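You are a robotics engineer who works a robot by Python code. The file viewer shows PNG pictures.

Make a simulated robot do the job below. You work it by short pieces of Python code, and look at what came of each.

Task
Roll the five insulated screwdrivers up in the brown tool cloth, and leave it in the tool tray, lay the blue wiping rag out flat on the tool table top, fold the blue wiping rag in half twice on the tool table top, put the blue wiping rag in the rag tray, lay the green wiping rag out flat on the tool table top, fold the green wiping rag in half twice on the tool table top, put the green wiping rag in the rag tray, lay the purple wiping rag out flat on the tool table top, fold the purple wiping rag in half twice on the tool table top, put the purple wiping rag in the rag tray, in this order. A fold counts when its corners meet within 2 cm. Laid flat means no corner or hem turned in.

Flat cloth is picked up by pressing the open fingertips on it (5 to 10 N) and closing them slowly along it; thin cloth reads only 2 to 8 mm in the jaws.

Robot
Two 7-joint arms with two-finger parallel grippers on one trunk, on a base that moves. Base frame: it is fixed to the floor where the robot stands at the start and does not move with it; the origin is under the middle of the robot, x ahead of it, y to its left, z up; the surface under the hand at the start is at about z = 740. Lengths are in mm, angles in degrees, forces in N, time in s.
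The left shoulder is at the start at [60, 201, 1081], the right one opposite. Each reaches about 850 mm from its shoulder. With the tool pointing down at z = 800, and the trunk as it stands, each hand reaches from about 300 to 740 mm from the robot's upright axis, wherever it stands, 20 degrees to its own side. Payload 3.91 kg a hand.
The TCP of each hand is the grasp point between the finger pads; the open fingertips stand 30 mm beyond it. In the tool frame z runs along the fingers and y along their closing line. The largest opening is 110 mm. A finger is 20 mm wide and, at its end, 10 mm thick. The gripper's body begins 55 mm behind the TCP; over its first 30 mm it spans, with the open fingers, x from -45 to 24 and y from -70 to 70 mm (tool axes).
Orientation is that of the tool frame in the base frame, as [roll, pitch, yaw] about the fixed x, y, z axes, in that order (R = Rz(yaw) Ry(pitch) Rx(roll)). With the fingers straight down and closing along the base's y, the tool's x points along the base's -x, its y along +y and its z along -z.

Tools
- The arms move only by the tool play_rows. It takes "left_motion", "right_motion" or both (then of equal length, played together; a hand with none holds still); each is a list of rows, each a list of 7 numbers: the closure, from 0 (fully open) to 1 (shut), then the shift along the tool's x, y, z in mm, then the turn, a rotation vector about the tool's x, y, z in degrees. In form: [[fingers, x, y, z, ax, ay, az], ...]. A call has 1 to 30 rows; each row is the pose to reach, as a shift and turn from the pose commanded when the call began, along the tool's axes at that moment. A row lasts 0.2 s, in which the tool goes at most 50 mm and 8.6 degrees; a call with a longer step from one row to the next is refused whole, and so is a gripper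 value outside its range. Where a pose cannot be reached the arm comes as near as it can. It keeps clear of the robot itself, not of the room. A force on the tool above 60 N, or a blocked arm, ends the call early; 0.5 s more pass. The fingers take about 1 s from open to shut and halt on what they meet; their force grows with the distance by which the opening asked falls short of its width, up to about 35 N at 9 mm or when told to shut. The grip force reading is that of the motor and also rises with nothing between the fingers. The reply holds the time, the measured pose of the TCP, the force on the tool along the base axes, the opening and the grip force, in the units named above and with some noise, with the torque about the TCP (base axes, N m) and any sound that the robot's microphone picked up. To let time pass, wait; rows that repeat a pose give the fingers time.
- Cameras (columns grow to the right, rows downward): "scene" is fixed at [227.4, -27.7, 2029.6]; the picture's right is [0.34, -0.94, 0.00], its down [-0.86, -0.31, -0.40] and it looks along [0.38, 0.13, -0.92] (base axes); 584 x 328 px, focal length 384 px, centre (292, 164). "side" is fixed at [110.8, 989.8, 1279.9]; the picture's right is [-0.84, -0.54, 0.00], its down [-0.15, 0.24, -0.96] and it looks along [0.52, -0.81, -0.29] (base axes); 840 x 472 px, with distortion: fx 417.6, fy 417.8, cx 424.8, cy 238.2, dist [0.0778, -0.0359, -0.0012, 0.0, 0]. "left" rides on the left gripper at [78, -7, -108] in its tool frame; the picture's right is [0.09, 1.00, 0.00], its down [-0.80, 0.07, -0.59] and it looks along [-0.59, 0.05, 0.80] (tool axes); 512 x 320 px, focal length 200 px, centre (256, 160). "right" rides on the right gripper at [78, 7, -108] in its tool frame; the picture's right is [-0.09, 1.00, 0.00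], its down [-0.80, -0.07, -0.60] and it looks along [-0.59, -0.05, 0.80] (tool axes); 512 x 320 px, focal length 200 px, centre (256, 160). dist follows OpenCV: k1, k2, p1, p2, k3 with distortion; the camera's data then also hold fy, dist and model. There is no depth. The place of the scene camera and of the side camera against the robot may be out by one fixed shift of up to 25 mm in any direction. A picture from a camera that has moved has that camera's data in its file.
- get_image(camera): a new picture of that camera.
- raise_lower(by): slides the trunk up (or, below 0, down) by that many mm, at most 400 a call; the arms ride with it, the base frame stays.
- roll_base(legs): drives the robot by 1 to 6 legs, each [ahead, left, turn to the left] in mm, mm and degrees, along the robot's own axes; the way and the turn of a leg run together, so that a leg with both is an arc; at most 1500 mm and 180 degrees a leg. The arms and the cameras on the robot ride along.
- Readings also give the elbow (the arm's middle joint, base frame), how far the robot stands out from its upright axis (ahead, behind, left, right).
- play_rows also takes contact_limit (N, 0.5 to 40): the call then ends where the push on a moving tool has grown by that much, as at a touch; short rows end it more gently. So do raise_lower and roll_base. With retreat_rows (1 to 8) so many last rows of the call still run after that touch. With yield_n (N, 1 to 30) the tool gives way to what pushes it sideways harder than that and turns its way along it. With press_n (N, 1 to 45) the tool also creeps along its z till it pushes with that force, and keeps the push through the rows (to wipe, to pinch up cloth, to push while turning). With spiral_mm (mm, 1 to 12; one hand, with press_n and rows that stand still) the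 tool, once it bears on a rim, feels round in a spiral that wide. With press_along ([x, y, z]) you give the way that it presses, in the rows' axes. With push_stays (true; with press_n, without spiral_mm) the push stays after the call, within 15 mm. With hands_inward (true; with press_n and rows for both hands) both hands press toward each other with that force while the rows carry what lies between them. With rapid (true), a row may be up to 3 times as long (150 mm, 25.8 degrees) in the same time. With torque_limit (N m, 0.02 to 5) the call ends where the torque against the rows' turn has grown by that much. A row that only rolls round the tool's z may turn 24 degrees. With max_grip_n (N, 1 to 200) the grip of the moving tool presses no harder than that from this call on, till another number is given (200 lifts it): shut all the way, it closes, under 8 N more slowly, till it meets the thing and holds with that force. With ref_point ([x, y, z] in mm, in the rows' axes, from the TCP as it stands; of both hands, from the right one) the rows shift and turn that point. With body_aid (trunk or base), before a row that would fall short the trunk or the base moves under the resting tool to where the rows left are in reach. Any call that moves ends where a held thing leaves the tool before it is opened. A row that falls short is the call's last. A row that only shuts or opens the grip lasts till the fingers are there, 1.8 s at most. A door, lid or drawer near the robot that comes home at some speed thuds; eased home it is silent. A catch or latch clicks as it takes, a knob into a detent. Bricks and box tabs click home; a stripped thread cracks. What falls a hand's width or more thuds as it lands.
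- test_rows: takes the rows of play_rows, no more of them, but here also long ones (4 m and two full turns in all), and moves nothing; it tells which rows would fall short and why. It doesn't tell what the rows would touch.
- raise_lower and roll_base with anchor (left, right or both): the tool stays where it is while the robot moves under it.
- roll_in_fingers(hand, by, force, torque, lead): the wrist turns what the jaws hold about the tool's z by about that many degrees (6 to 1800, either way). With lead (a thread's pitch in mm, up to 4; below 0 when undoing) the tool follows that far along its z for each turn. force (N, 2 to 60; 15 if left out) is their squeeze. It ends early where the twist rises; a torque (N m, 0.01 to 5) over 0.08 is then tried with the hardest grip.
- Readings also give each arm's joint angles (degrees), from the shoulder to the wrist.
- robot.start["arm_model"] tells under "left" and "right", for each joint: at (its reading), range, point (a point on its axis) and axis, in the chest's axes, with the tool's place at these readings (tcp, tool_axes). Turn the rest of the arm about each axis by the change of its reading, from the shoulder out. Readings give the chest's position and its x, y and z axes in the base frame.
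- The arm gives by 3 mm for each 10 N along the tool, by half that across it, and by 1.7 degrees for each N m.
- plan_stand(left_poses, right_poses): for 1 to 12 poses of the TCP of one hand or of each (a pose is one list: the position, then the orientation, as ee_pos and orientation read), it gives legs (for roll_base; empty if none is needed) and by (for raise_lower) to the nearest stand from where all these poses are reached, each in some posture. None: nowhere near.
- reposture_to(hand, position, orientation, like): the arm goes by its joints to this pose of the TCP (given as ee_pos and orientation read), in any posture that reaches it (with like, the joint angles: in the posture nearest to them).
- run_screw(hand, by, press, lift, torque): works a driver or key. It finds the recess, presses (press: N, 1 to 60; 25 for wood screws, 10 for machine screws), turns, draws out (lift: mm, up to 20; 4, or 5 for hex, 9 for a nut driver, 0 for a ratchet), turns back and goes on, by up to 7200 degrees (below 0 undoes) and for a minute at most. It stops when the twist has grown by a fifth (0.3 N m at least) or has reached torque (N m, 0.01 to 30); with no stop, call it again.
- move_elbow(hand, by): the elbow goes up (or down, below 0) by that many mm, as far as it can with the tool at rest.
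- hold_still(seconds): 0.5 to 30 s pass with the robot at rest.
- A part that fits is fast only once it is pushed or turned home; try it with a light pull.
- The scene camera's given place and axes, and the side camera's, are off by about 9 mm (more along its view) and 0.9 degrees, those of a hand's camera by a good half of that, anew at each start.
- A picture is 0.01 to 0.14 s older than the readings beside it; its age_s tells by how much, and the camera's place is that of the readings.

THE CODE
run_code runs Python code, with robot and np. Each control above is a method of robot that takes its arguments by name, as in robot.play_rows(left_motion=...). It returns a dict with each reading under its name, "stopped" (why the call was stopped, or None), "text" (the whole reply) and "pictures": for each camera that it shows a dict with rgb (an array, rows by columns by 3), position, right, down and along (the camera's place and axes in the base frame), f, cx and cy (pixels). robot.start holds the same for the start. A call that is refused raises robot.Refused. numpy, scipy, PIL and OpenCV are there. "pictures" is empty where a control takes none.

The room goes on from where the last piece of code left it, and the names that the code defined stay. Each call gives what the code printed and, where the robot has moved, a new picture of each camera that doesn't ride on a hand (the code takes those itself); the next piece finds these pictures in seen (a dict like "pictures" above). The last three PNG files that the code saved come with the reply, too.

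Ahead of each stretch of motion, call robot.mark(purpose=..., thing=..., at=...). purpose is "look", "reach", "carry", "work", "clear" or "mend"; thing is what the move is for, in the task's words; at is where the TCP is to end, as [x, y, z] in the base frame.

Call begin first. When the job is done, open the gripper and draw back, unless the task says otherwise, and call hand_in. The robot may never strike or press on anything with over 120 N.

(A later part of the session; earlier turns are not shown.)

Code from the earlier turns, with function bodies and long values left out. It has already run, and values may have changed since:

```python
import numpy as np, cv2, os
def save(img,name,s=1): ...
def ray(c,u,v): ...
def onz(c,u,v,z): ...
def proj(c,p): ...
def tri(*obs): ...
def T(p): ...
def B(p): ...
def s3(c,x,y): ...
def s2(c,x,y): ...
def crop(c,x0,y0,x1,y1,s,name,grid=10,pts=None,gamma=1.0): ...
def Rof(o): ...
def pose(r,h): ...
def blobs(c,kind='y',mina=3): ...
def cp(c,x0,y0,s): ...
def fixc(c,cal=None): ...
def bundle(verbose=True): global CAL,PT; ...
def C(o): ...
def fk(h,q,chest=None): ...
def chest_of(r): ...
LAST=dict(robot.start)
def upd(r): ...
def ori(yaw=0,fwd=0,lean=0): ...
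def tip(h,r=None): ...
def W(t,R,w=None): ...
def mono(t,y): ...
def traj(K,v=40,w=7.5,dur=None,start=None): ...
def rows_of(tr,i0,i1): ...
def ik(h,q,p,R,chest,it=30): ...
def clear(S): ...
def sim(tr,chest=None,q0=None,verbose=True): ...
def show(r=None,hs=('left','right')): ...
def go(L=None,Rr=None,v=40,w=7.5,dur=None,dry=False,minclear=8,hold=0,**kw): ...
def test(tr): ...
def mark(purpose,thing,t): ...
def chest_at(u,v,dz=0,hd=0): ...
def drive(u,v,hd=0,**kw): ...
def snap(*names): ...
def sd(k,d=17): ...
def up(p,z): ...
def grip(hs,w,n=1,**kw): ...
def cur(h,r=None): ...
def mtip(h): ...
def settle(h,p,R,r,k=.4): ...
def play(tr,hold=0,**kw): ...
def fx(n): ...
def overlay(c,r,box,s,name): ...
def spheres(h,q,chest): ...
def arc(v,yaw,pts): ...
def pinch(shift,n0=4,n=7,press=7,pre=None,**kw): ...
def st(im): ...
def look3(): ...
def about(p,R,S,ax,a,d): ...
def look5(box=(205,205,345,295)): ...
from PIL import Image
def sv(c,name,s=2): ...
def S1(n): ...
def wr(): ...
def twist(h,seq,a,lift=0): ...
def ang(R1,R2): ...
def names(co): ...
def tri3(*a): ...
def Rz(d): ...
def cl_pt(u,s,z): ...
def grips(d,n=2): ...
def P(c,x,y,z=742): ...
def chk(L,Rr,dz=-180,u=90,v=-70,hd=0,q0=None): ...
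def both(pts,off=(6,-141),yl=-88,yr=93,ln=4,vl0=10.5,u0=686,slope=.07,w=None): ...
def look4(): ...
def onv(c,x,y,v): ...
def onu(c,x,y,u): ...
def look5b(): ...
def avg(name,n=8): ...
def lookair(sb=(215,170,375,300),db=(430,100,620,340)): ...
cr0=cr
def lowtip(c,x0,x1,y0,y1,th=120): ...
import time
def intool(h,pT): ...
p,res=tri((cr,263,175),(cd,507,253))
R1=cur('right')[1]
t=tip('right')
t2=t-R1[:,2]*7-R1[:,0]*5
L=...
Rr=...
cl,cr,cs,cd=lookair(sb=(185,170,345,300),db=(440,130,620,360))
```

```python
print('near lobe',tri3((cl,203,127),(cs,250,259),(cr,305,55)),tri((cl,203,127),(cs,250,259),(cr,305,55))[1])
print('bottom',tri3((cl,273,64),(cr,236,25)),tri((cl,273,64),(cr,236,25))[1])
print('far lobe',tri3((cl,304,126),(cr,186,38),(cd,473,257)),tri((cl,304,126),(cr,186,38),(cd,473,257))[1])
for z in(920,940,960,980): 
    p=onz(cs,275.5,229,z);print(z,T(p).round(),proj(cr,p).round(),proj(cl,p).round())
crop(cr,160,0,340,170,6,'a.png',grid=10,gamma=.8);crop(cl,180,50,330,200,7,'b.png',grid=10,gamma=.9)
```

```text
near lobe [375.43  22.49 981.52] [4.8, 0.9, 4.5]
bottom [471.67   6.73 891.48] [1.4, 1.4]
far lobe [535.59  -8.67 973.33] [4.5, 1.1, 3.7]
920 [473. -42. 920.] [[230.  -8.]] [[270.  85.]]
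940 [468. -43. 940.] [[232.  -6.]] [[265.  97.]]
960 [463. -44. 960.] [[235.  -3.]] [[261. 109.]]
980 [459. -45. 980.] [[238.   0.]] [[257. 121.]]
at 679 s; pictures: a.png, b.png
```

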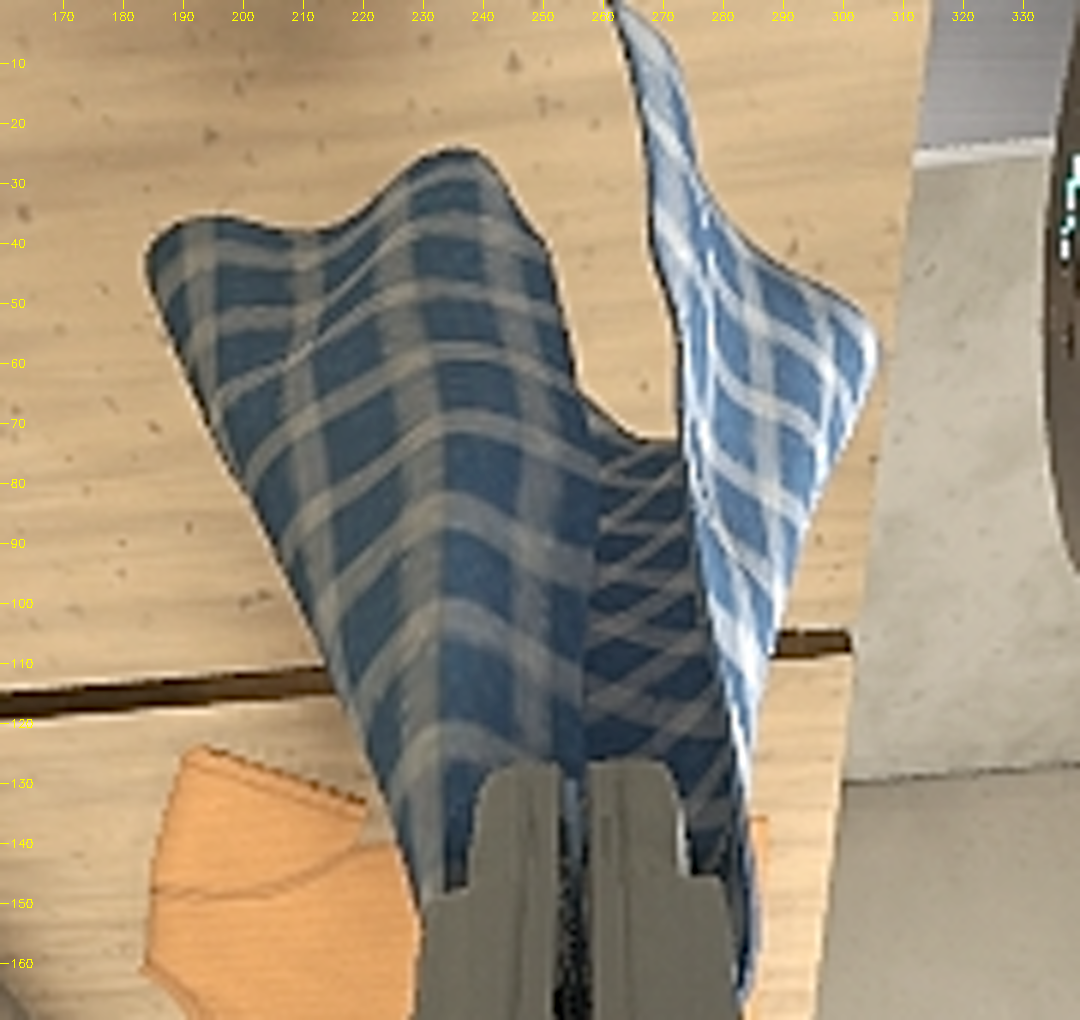

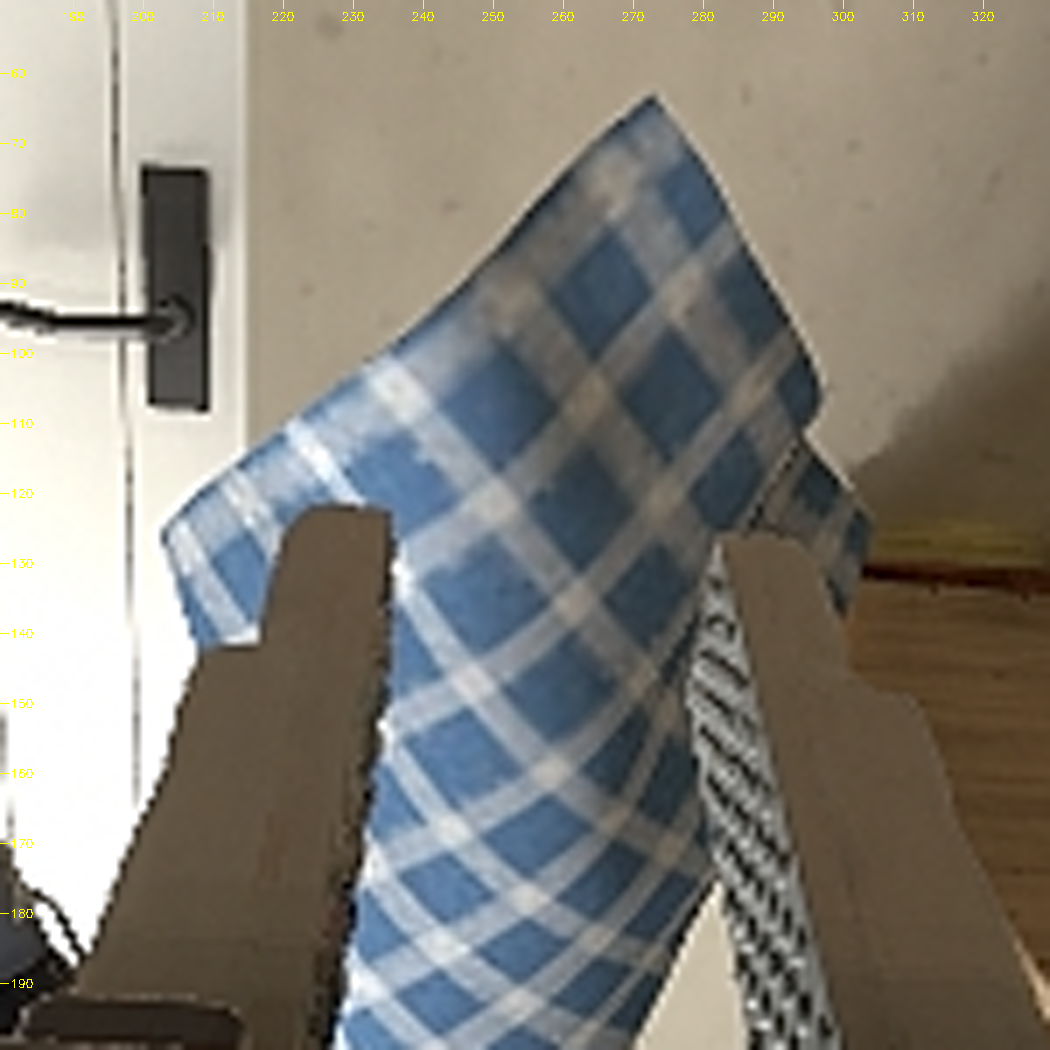

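```python
time.sleep(2)
cl,cr,cs,cd=snap('left','right','scene','side')
crop(cr,160,0,340,170,6,'a.png',grid=10,gamma=.8);crop(cl,180,50,330,200,7,'b.png',grid=10,gamma=.9);crop(cs,225,190,305,270,12,'c.png',grid=10)
```

```text
at 683 s; pictures: a.png, b.png, c.png
```

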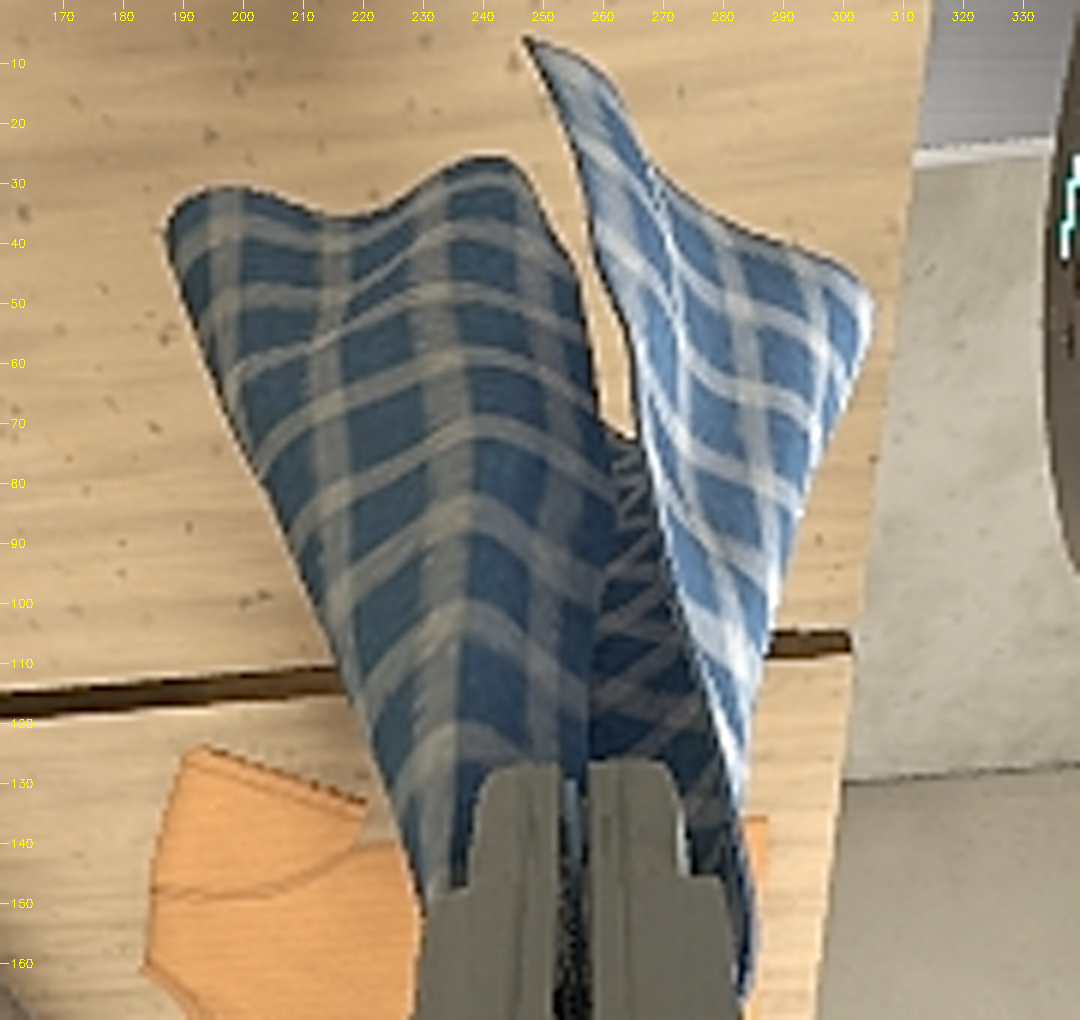

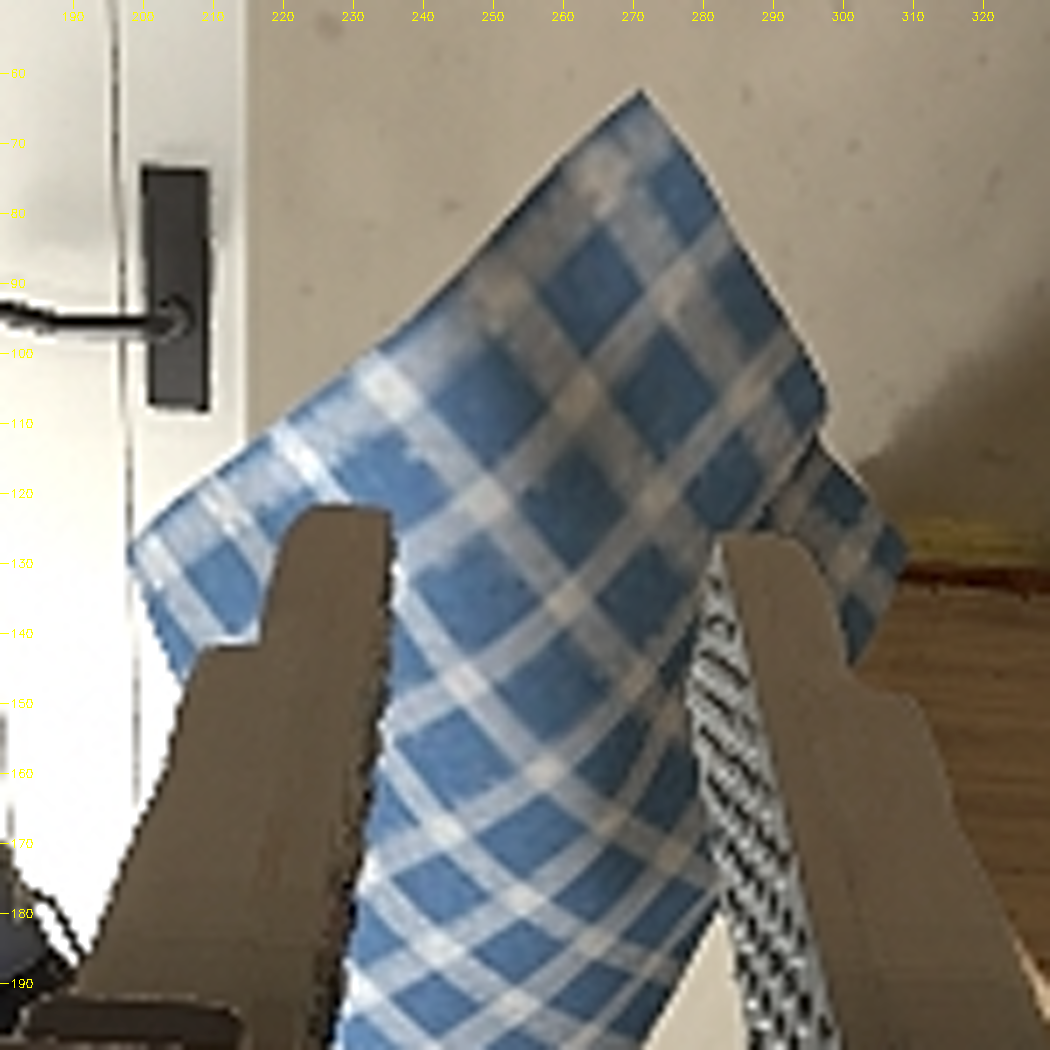

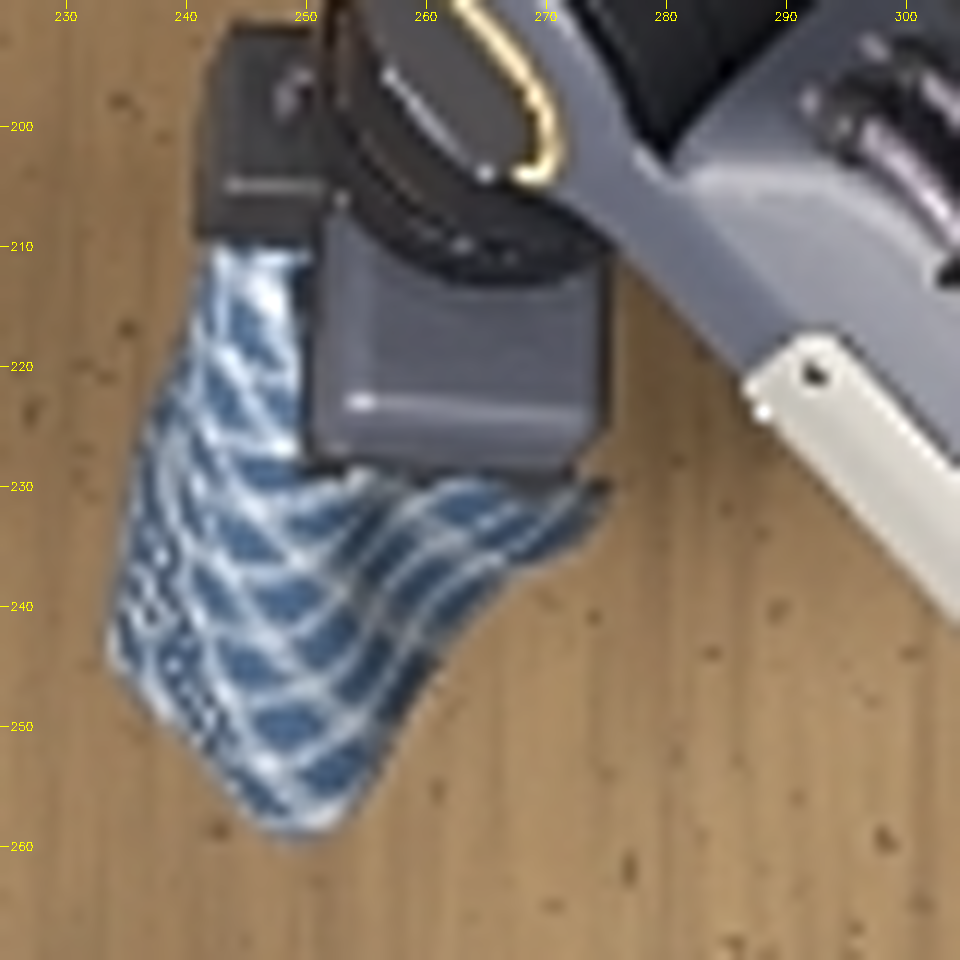

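```python
R0=cur('right')[1]
mark('work','blue wiping rag',[455,-30,1200])
ths=[-50,-100,-150,-195]
Rr=[W([445+10*i/4,-30*i/4,1170],Rz(th)@R0) for i,th in zip(range(1,5),ths)]
L=[W([448,160-10*i,945+12*i],ori(-90,0,-78),32) for i in range(1,5)]
go(L,Rr,w=8.2,dry=True);go(L,Rr,w=8.2)
upd(robot.hold_still(seconds=2))
show()
def lookair2(sb=(205,185,305,275)):
    cl,cr,cs,cd=snap('left','right','scene','side')
    crop(cr,160,0,350,190,5.5,'a.png',grid=10,gamma=.8);crop(cl,170,40,345,205,6.5,'b.png',grid=10,gamma=.9);crop(cs,*sb,11,'c.png',grid=10)
    return cl,cr,cs,cd
cl,cr,cs,cd=lookair2()
```

```text
sim left rows 28 clear (101, 'body-shelf', 28) ikerr 0.0 q [   0.   23.  -25.  119.   59.   85. -147.] elbow [ 280.  320. 1303.]
 sim right rows 28 clear (144, 'body-ytray', 28) ikerr 1.3 q [-46.  27.   1.  65. -22. 115. 148.] elbow [ 259. -190. 1331.]
 arms (174, 'upper/cam', 20)
left tip [448.74 119.65 993.41] w 31.7 g 0.1 F [-0.23 -0.34  0.1 ] q [   1.   23.  -24.  119.   58.   85. -147.] elb [ 280.  322. 1301.]
right tip [ 455.16  -31.22 1169.84] w 2.2 g 21.6 F [ 0.3   0.53 -0.1 ] q [-46.  27.   1.  66. -22. 115. 148.] elb [ 258. -193. 1333.]
t 692.0 stopped None chest [  91.53   10.85 1011.2 ]
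at 692 s; pictures: scene, side, a.png, b.png, c.png
```

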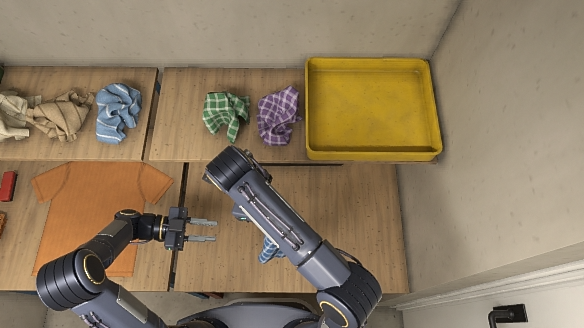

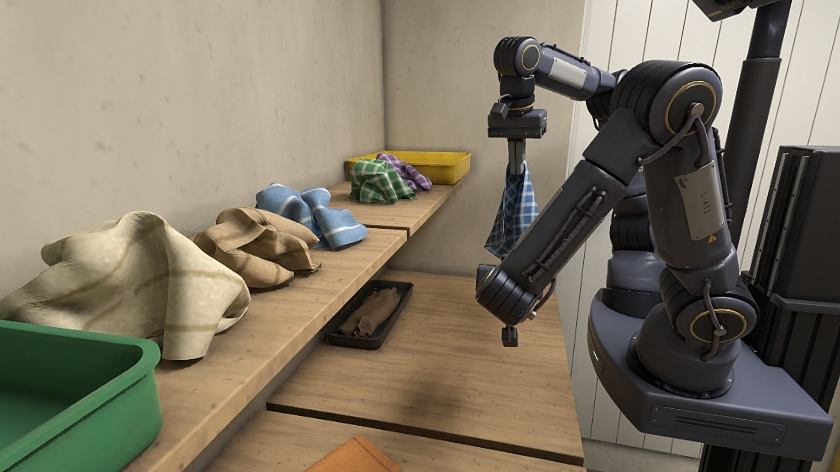

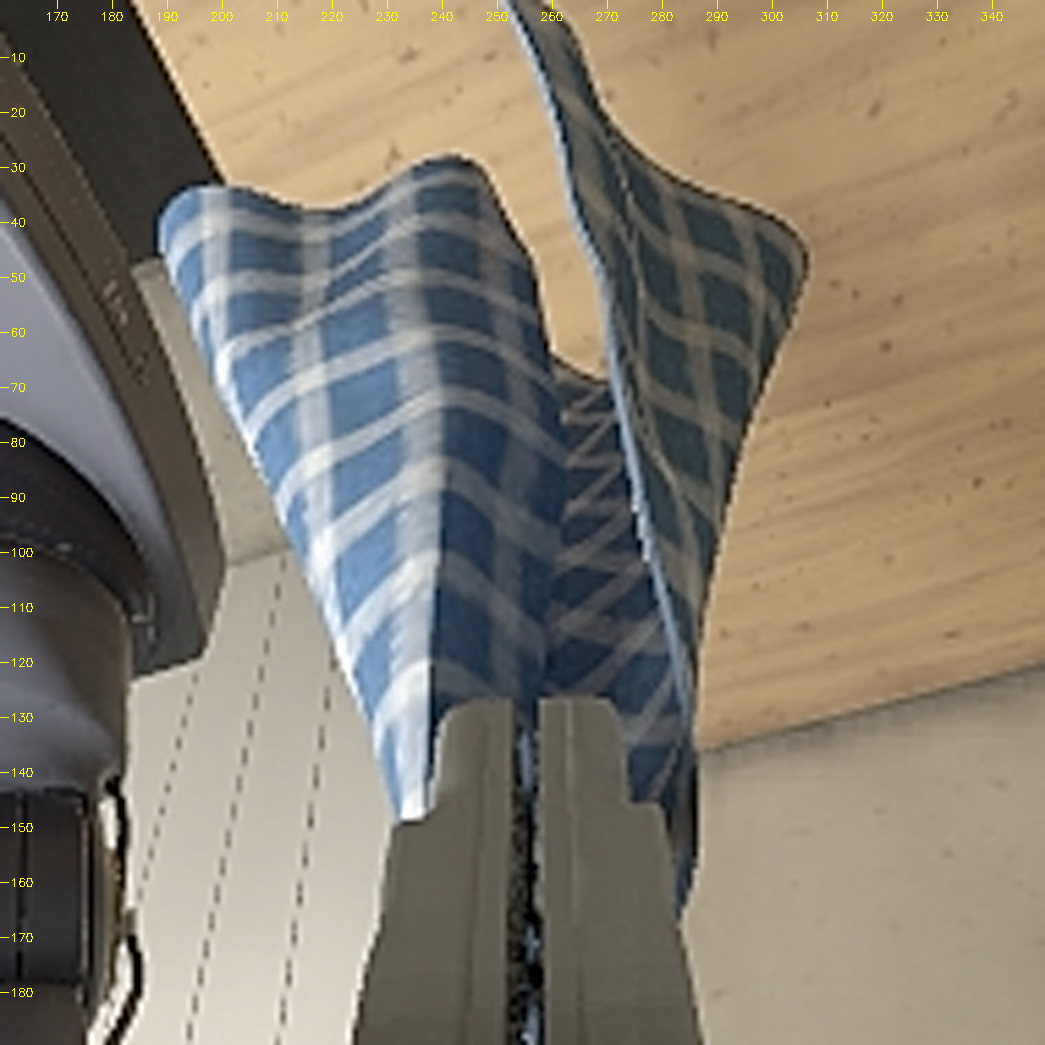

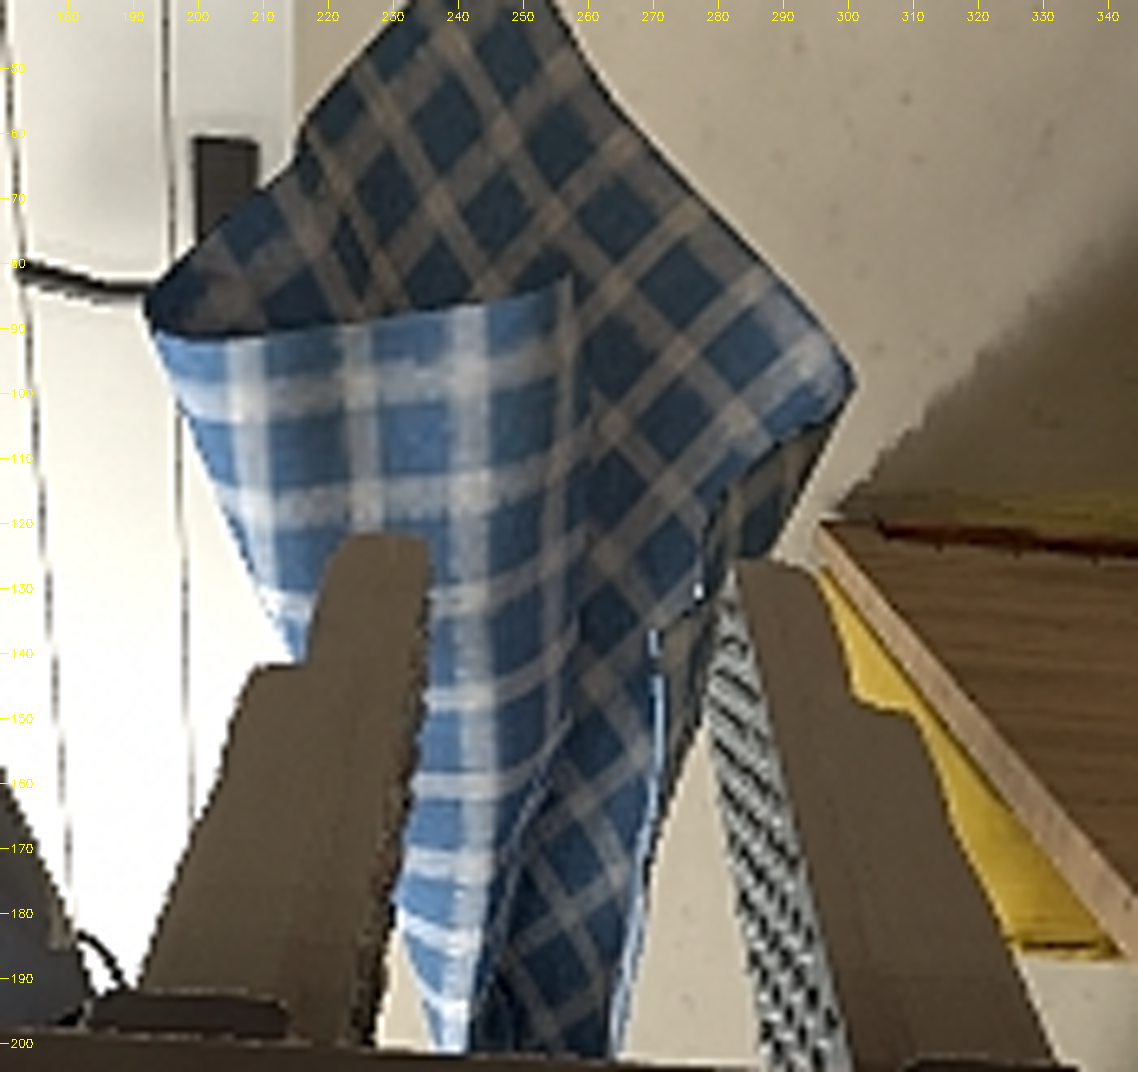

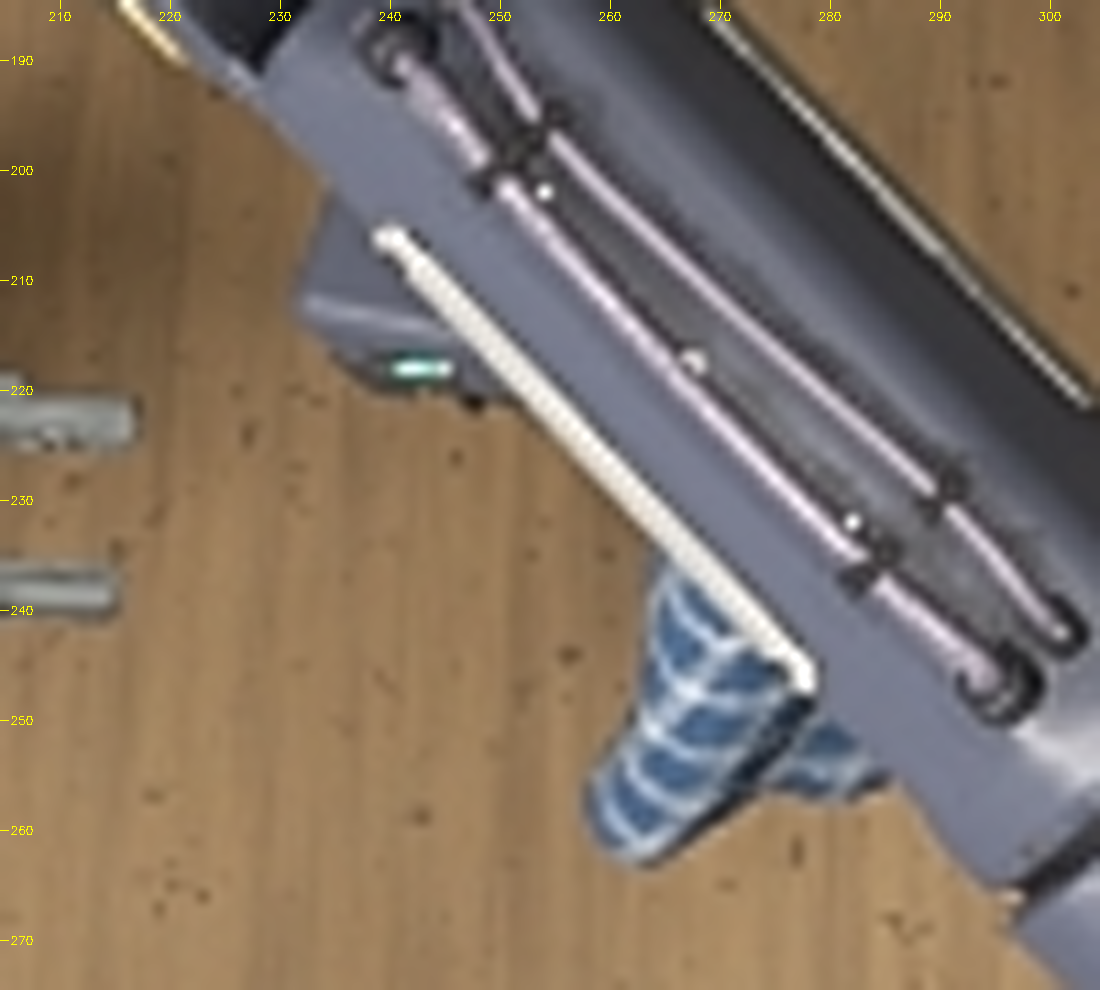

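```python
ims=[]
for i in range(3):
    time.sleep(.5);cl,cr,cd=snap('left','right','side')
    ims.append(np.hstack([crop(cl,245,100,305,170,6,None,grid=10,gamma=.8),crop(cr,230,0,290,70,6,None,grid=10,gamma=.8),crop(cd,480,190,540,260,6,None,grid=10,gamma=.8)]))
Image.fromarray(np.vstack(ims)).save('a.png')
for y in(-2,-6,-10): print(tri3((cl,270,136),(cr,249,y)),tri((cl,270,136),(cr,249,y))[1])
```

```text
[ 469.06   21.91 1020.88] [0.9, 0.9]
[ 469.45   24.69 1019.99] [0.2, 0.2]
[ 469.83   27.42 1019.12] [0.5, 0.5]
at 692 s; pictures: a.png
```

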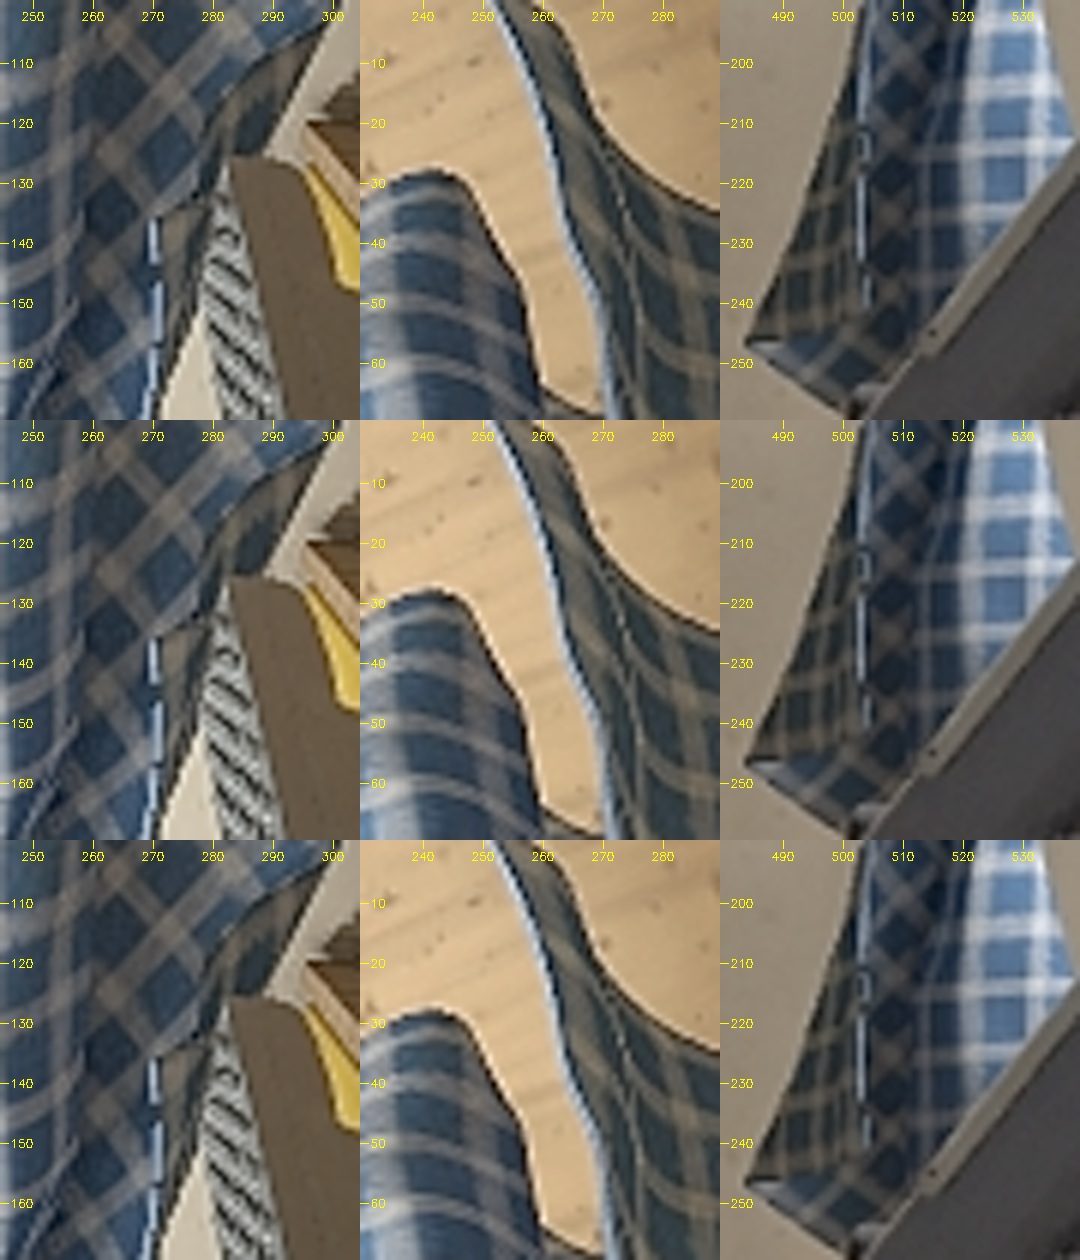

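```python
print(onv(cd,504,240,25),tri3((cl,279,130),(cr,263,3)),tri3((cl,282,115),(cr,272,24)))
c0=np.array([469.5,25,1021.])
R1=Rz(10)@ori(-90,0,-80);d=R1[:,2];pf=c0+d*25-R1[:,0]*6+np.array([0,0,0]);print(d,pf)
mark('reach','blue wiping rag',pf-30*d)
L=[W(pf-d*50,R1,30),W(pf,R1,30)]
go(L,v=[28,14],dry=True);go(L,v=[28,14])
show()
cl,cr,cs,cd=lookair2()
```

```text
[ 469.6   25.  1027.8] [ 481.     11.7  1015.05] [ 485.49  -14.78 1000.86]
[ 0.17 -0.97 -0.17] [ 473.96   -0.27 1022.57]
 sim left rows 8 clear (83, 'body-shelf', 8) ikerr 0.3 q [ -14.   21.  -15.  127.   85.   64. -146.] elbow [ 265.  294. 1317.]
 arms (171, 'fore/cam', 8)
left tip [ 475.94   -0.5  1021.89] w 30.7 g 0.0 F [-0.51 -0.24 -0.1 ] q [ -13.   21.  -14.  127.   84.   63. -146.] elb [ 267.  298. 1316.]
right tip [ 455.13  -31.32 1169.84] w 2.2 g 21.7 F [-0.14  1.11 -0.3 ] q [-46.  27.   1.  66. -22. 115. 148.] elb [ 258. -193. 1333.]
t 694.4 stopped None chest [  91.5    10.76 1011.2 ]
at 695 s; pictures: scene, side, a.png, b.png, c.png
```

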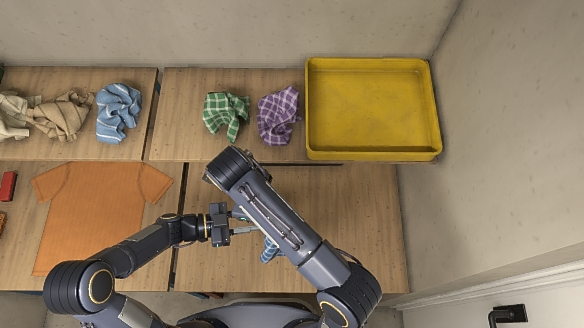

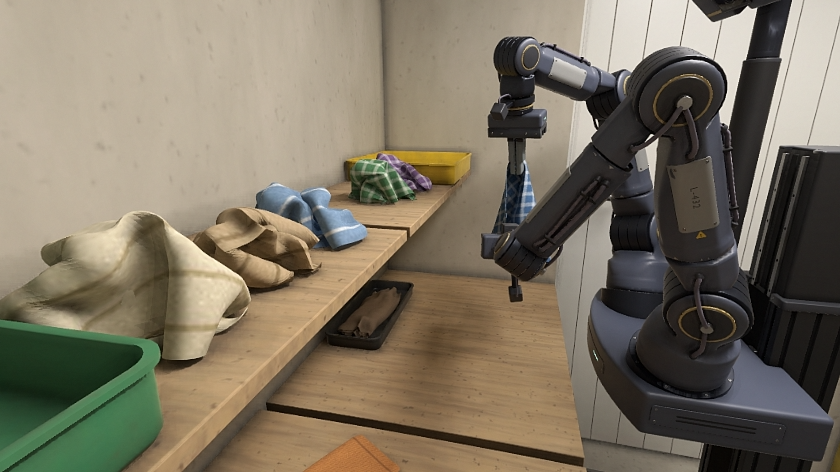

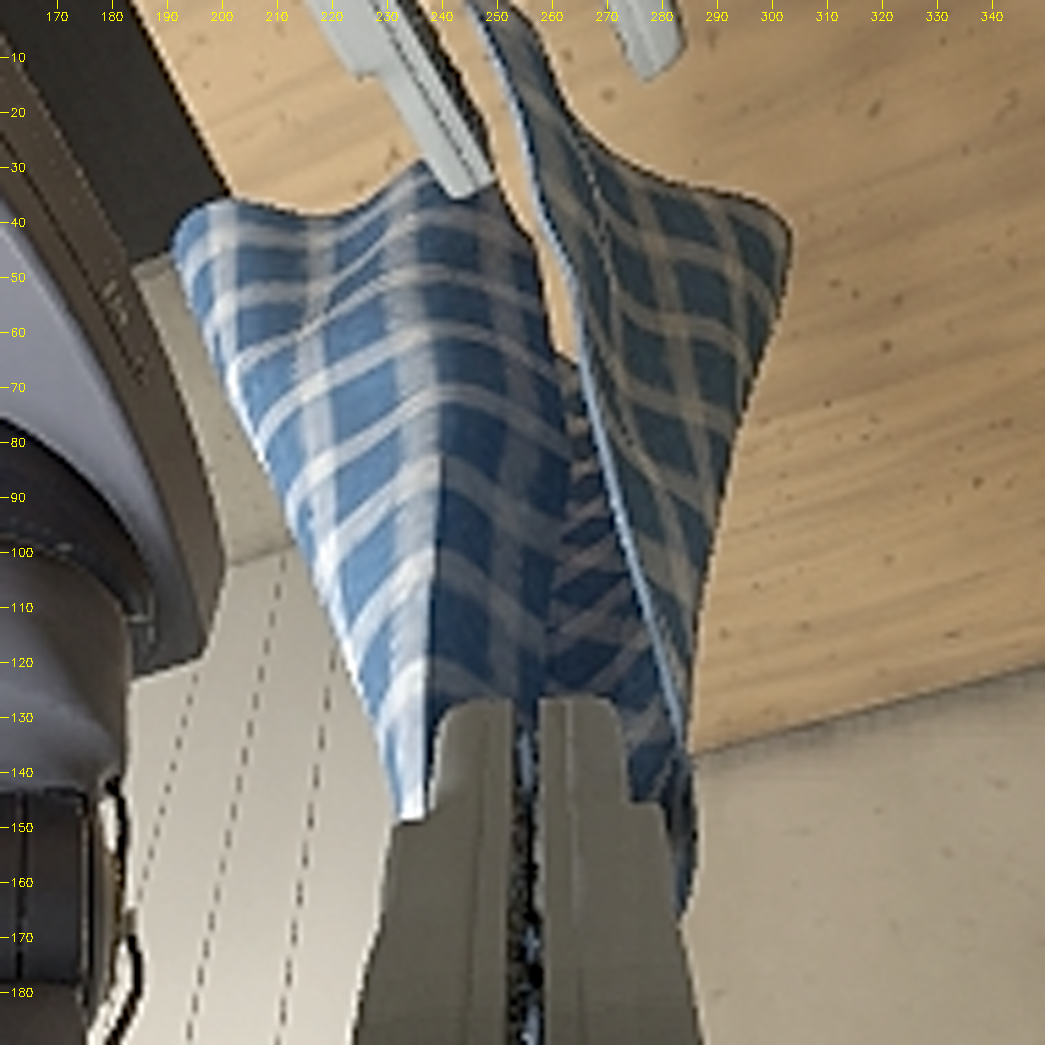

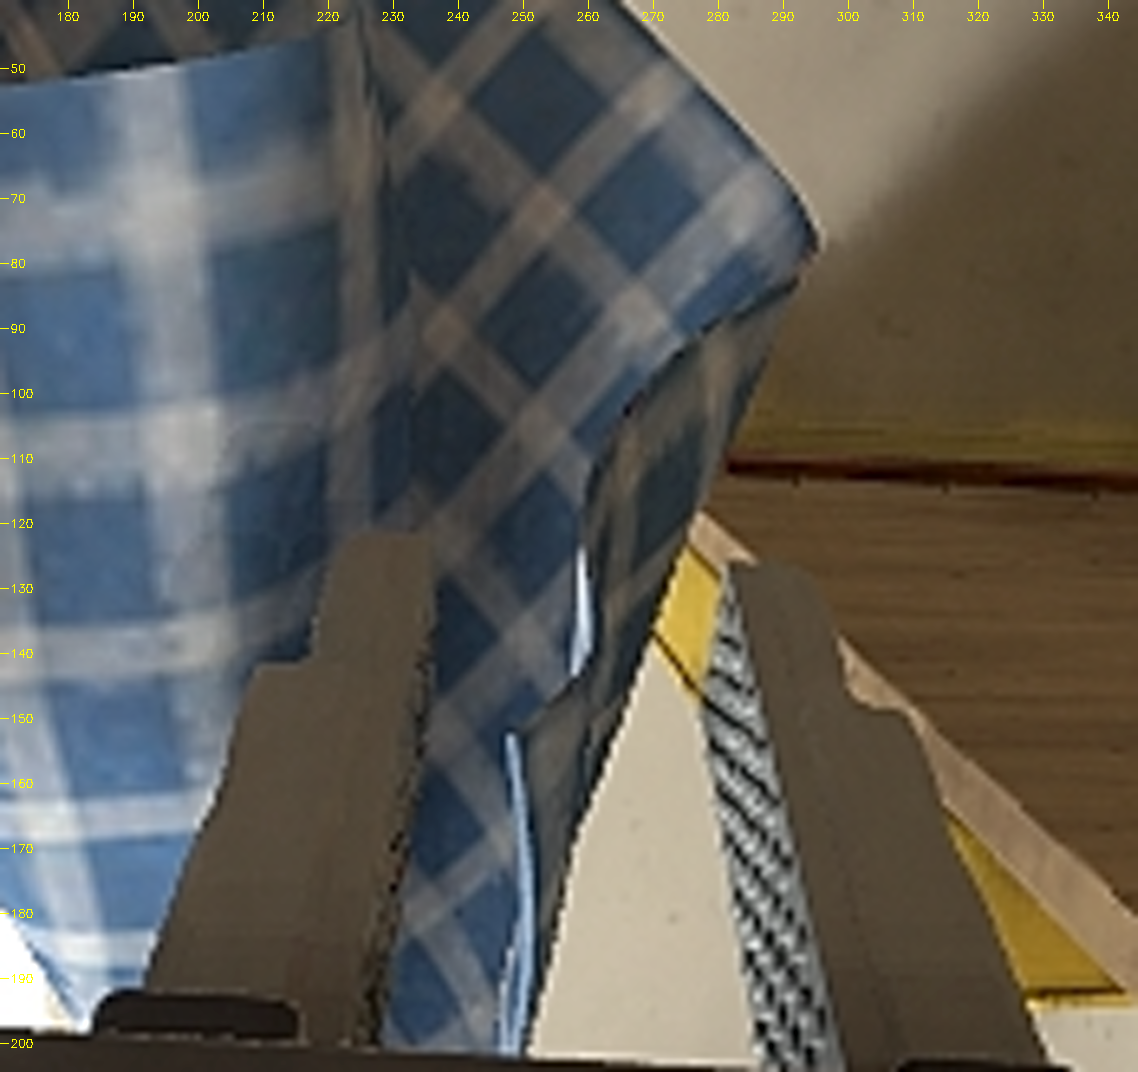

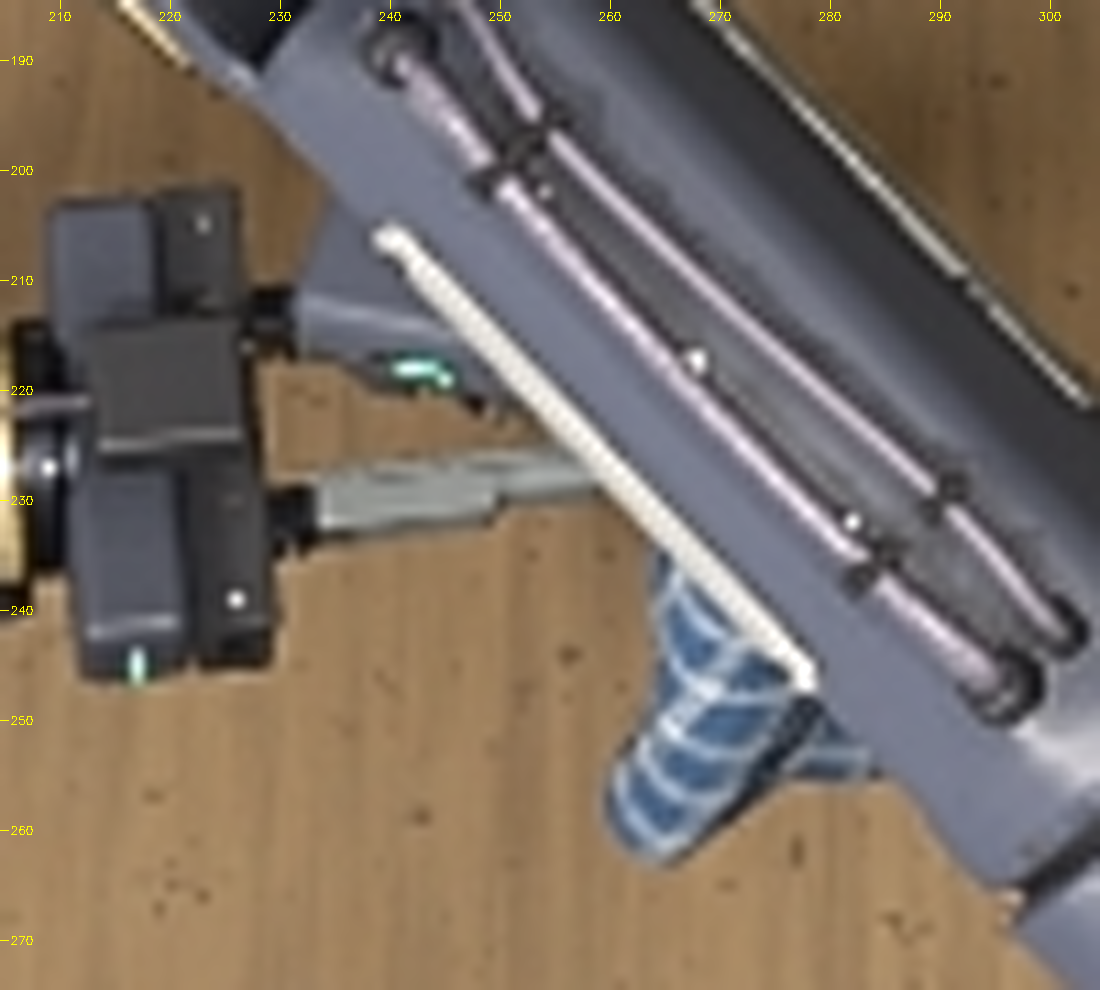

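```python
go([W(tip('left'),cur('left')[1],0.6)],dur=[4],hold=1)
show(hs=['left'])
assert 1.2<LAST['left_width']<3.5
mark('work','blue wiping rag',[400,105,1050])
Rr=[W([455,-38,1162],Rz(-145)@R0),W([452,-48,1145],Rz(-95)@R0),W([445,-60,1115],Rz(-45)@R0),W([425,-72,1070],ori(90,0,14)),W([400,-80,1020],ori(90,0,12))]
L=[W([474,22,1028],Rz(7)@ori(-90,0,-75)),W([468,55,1040],Rz(3)@ori(-90,0,-62)),W([452,85,1050],ori(-90,0,-44)),W([427,100,1045],ori(-90,0,-25)),W([400,104,1020],ori(-90,0,-12))]
go(L,Rr,w=8.2,v=30,dry=True);go(L,Rr,w=8.2,v=30)
show()
cl,cr,cs,cd=lookair(sb=(195,190,335,300),db=(460,150,620,360))
```

```text
left tip [ 473.91   -0.52 1022.99] w 2.3 g 24.7 F [-0.63  0.01  0.3 ] q [ -13.   21.  -13.  127.   84.   63. -146.] elb [ 265.  297. 1318.]
t 696.4 stopped None chest [  91.5    10.76 1011.2 ]
 sim left rows 31 clear (64, 'body-shelf', 14) ikerr 0.3 q [-36.   1.  -7. 115.  -7.  69. -58.] elbow [ 152.  326. 1329.]
 sim right rows 31 clear (102, 'body-ytray', 26) ikerr 0.8 q [-20.   1.  10. 115.  -8.  69. -57.] elbow [ 155. -306. 1328.]
 arms (143, 'body/body', 18)
left tip [ 398.22  105.88 1018.47] w 2.3 g 24.9 F [-0.53  0.61  0.2 ] q [-34.   0.  -6. 115.  -7.  68. -59.] elb [ 150.  330. 1328.]
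right tip [ 399.78  -80.97 1017.65] w 2.2 g 21.3 F [ 0.64  0.3  -0.1 ] q [-20.   1.   9. 115.  -8.  68. -57.] elb [ 155. -307. 1328.]
t 705.4 stopped None chest [  91.21   10.54 1011.2 ]
at 706 s; pictures: scene, side, a.png, b.png, c.png
```

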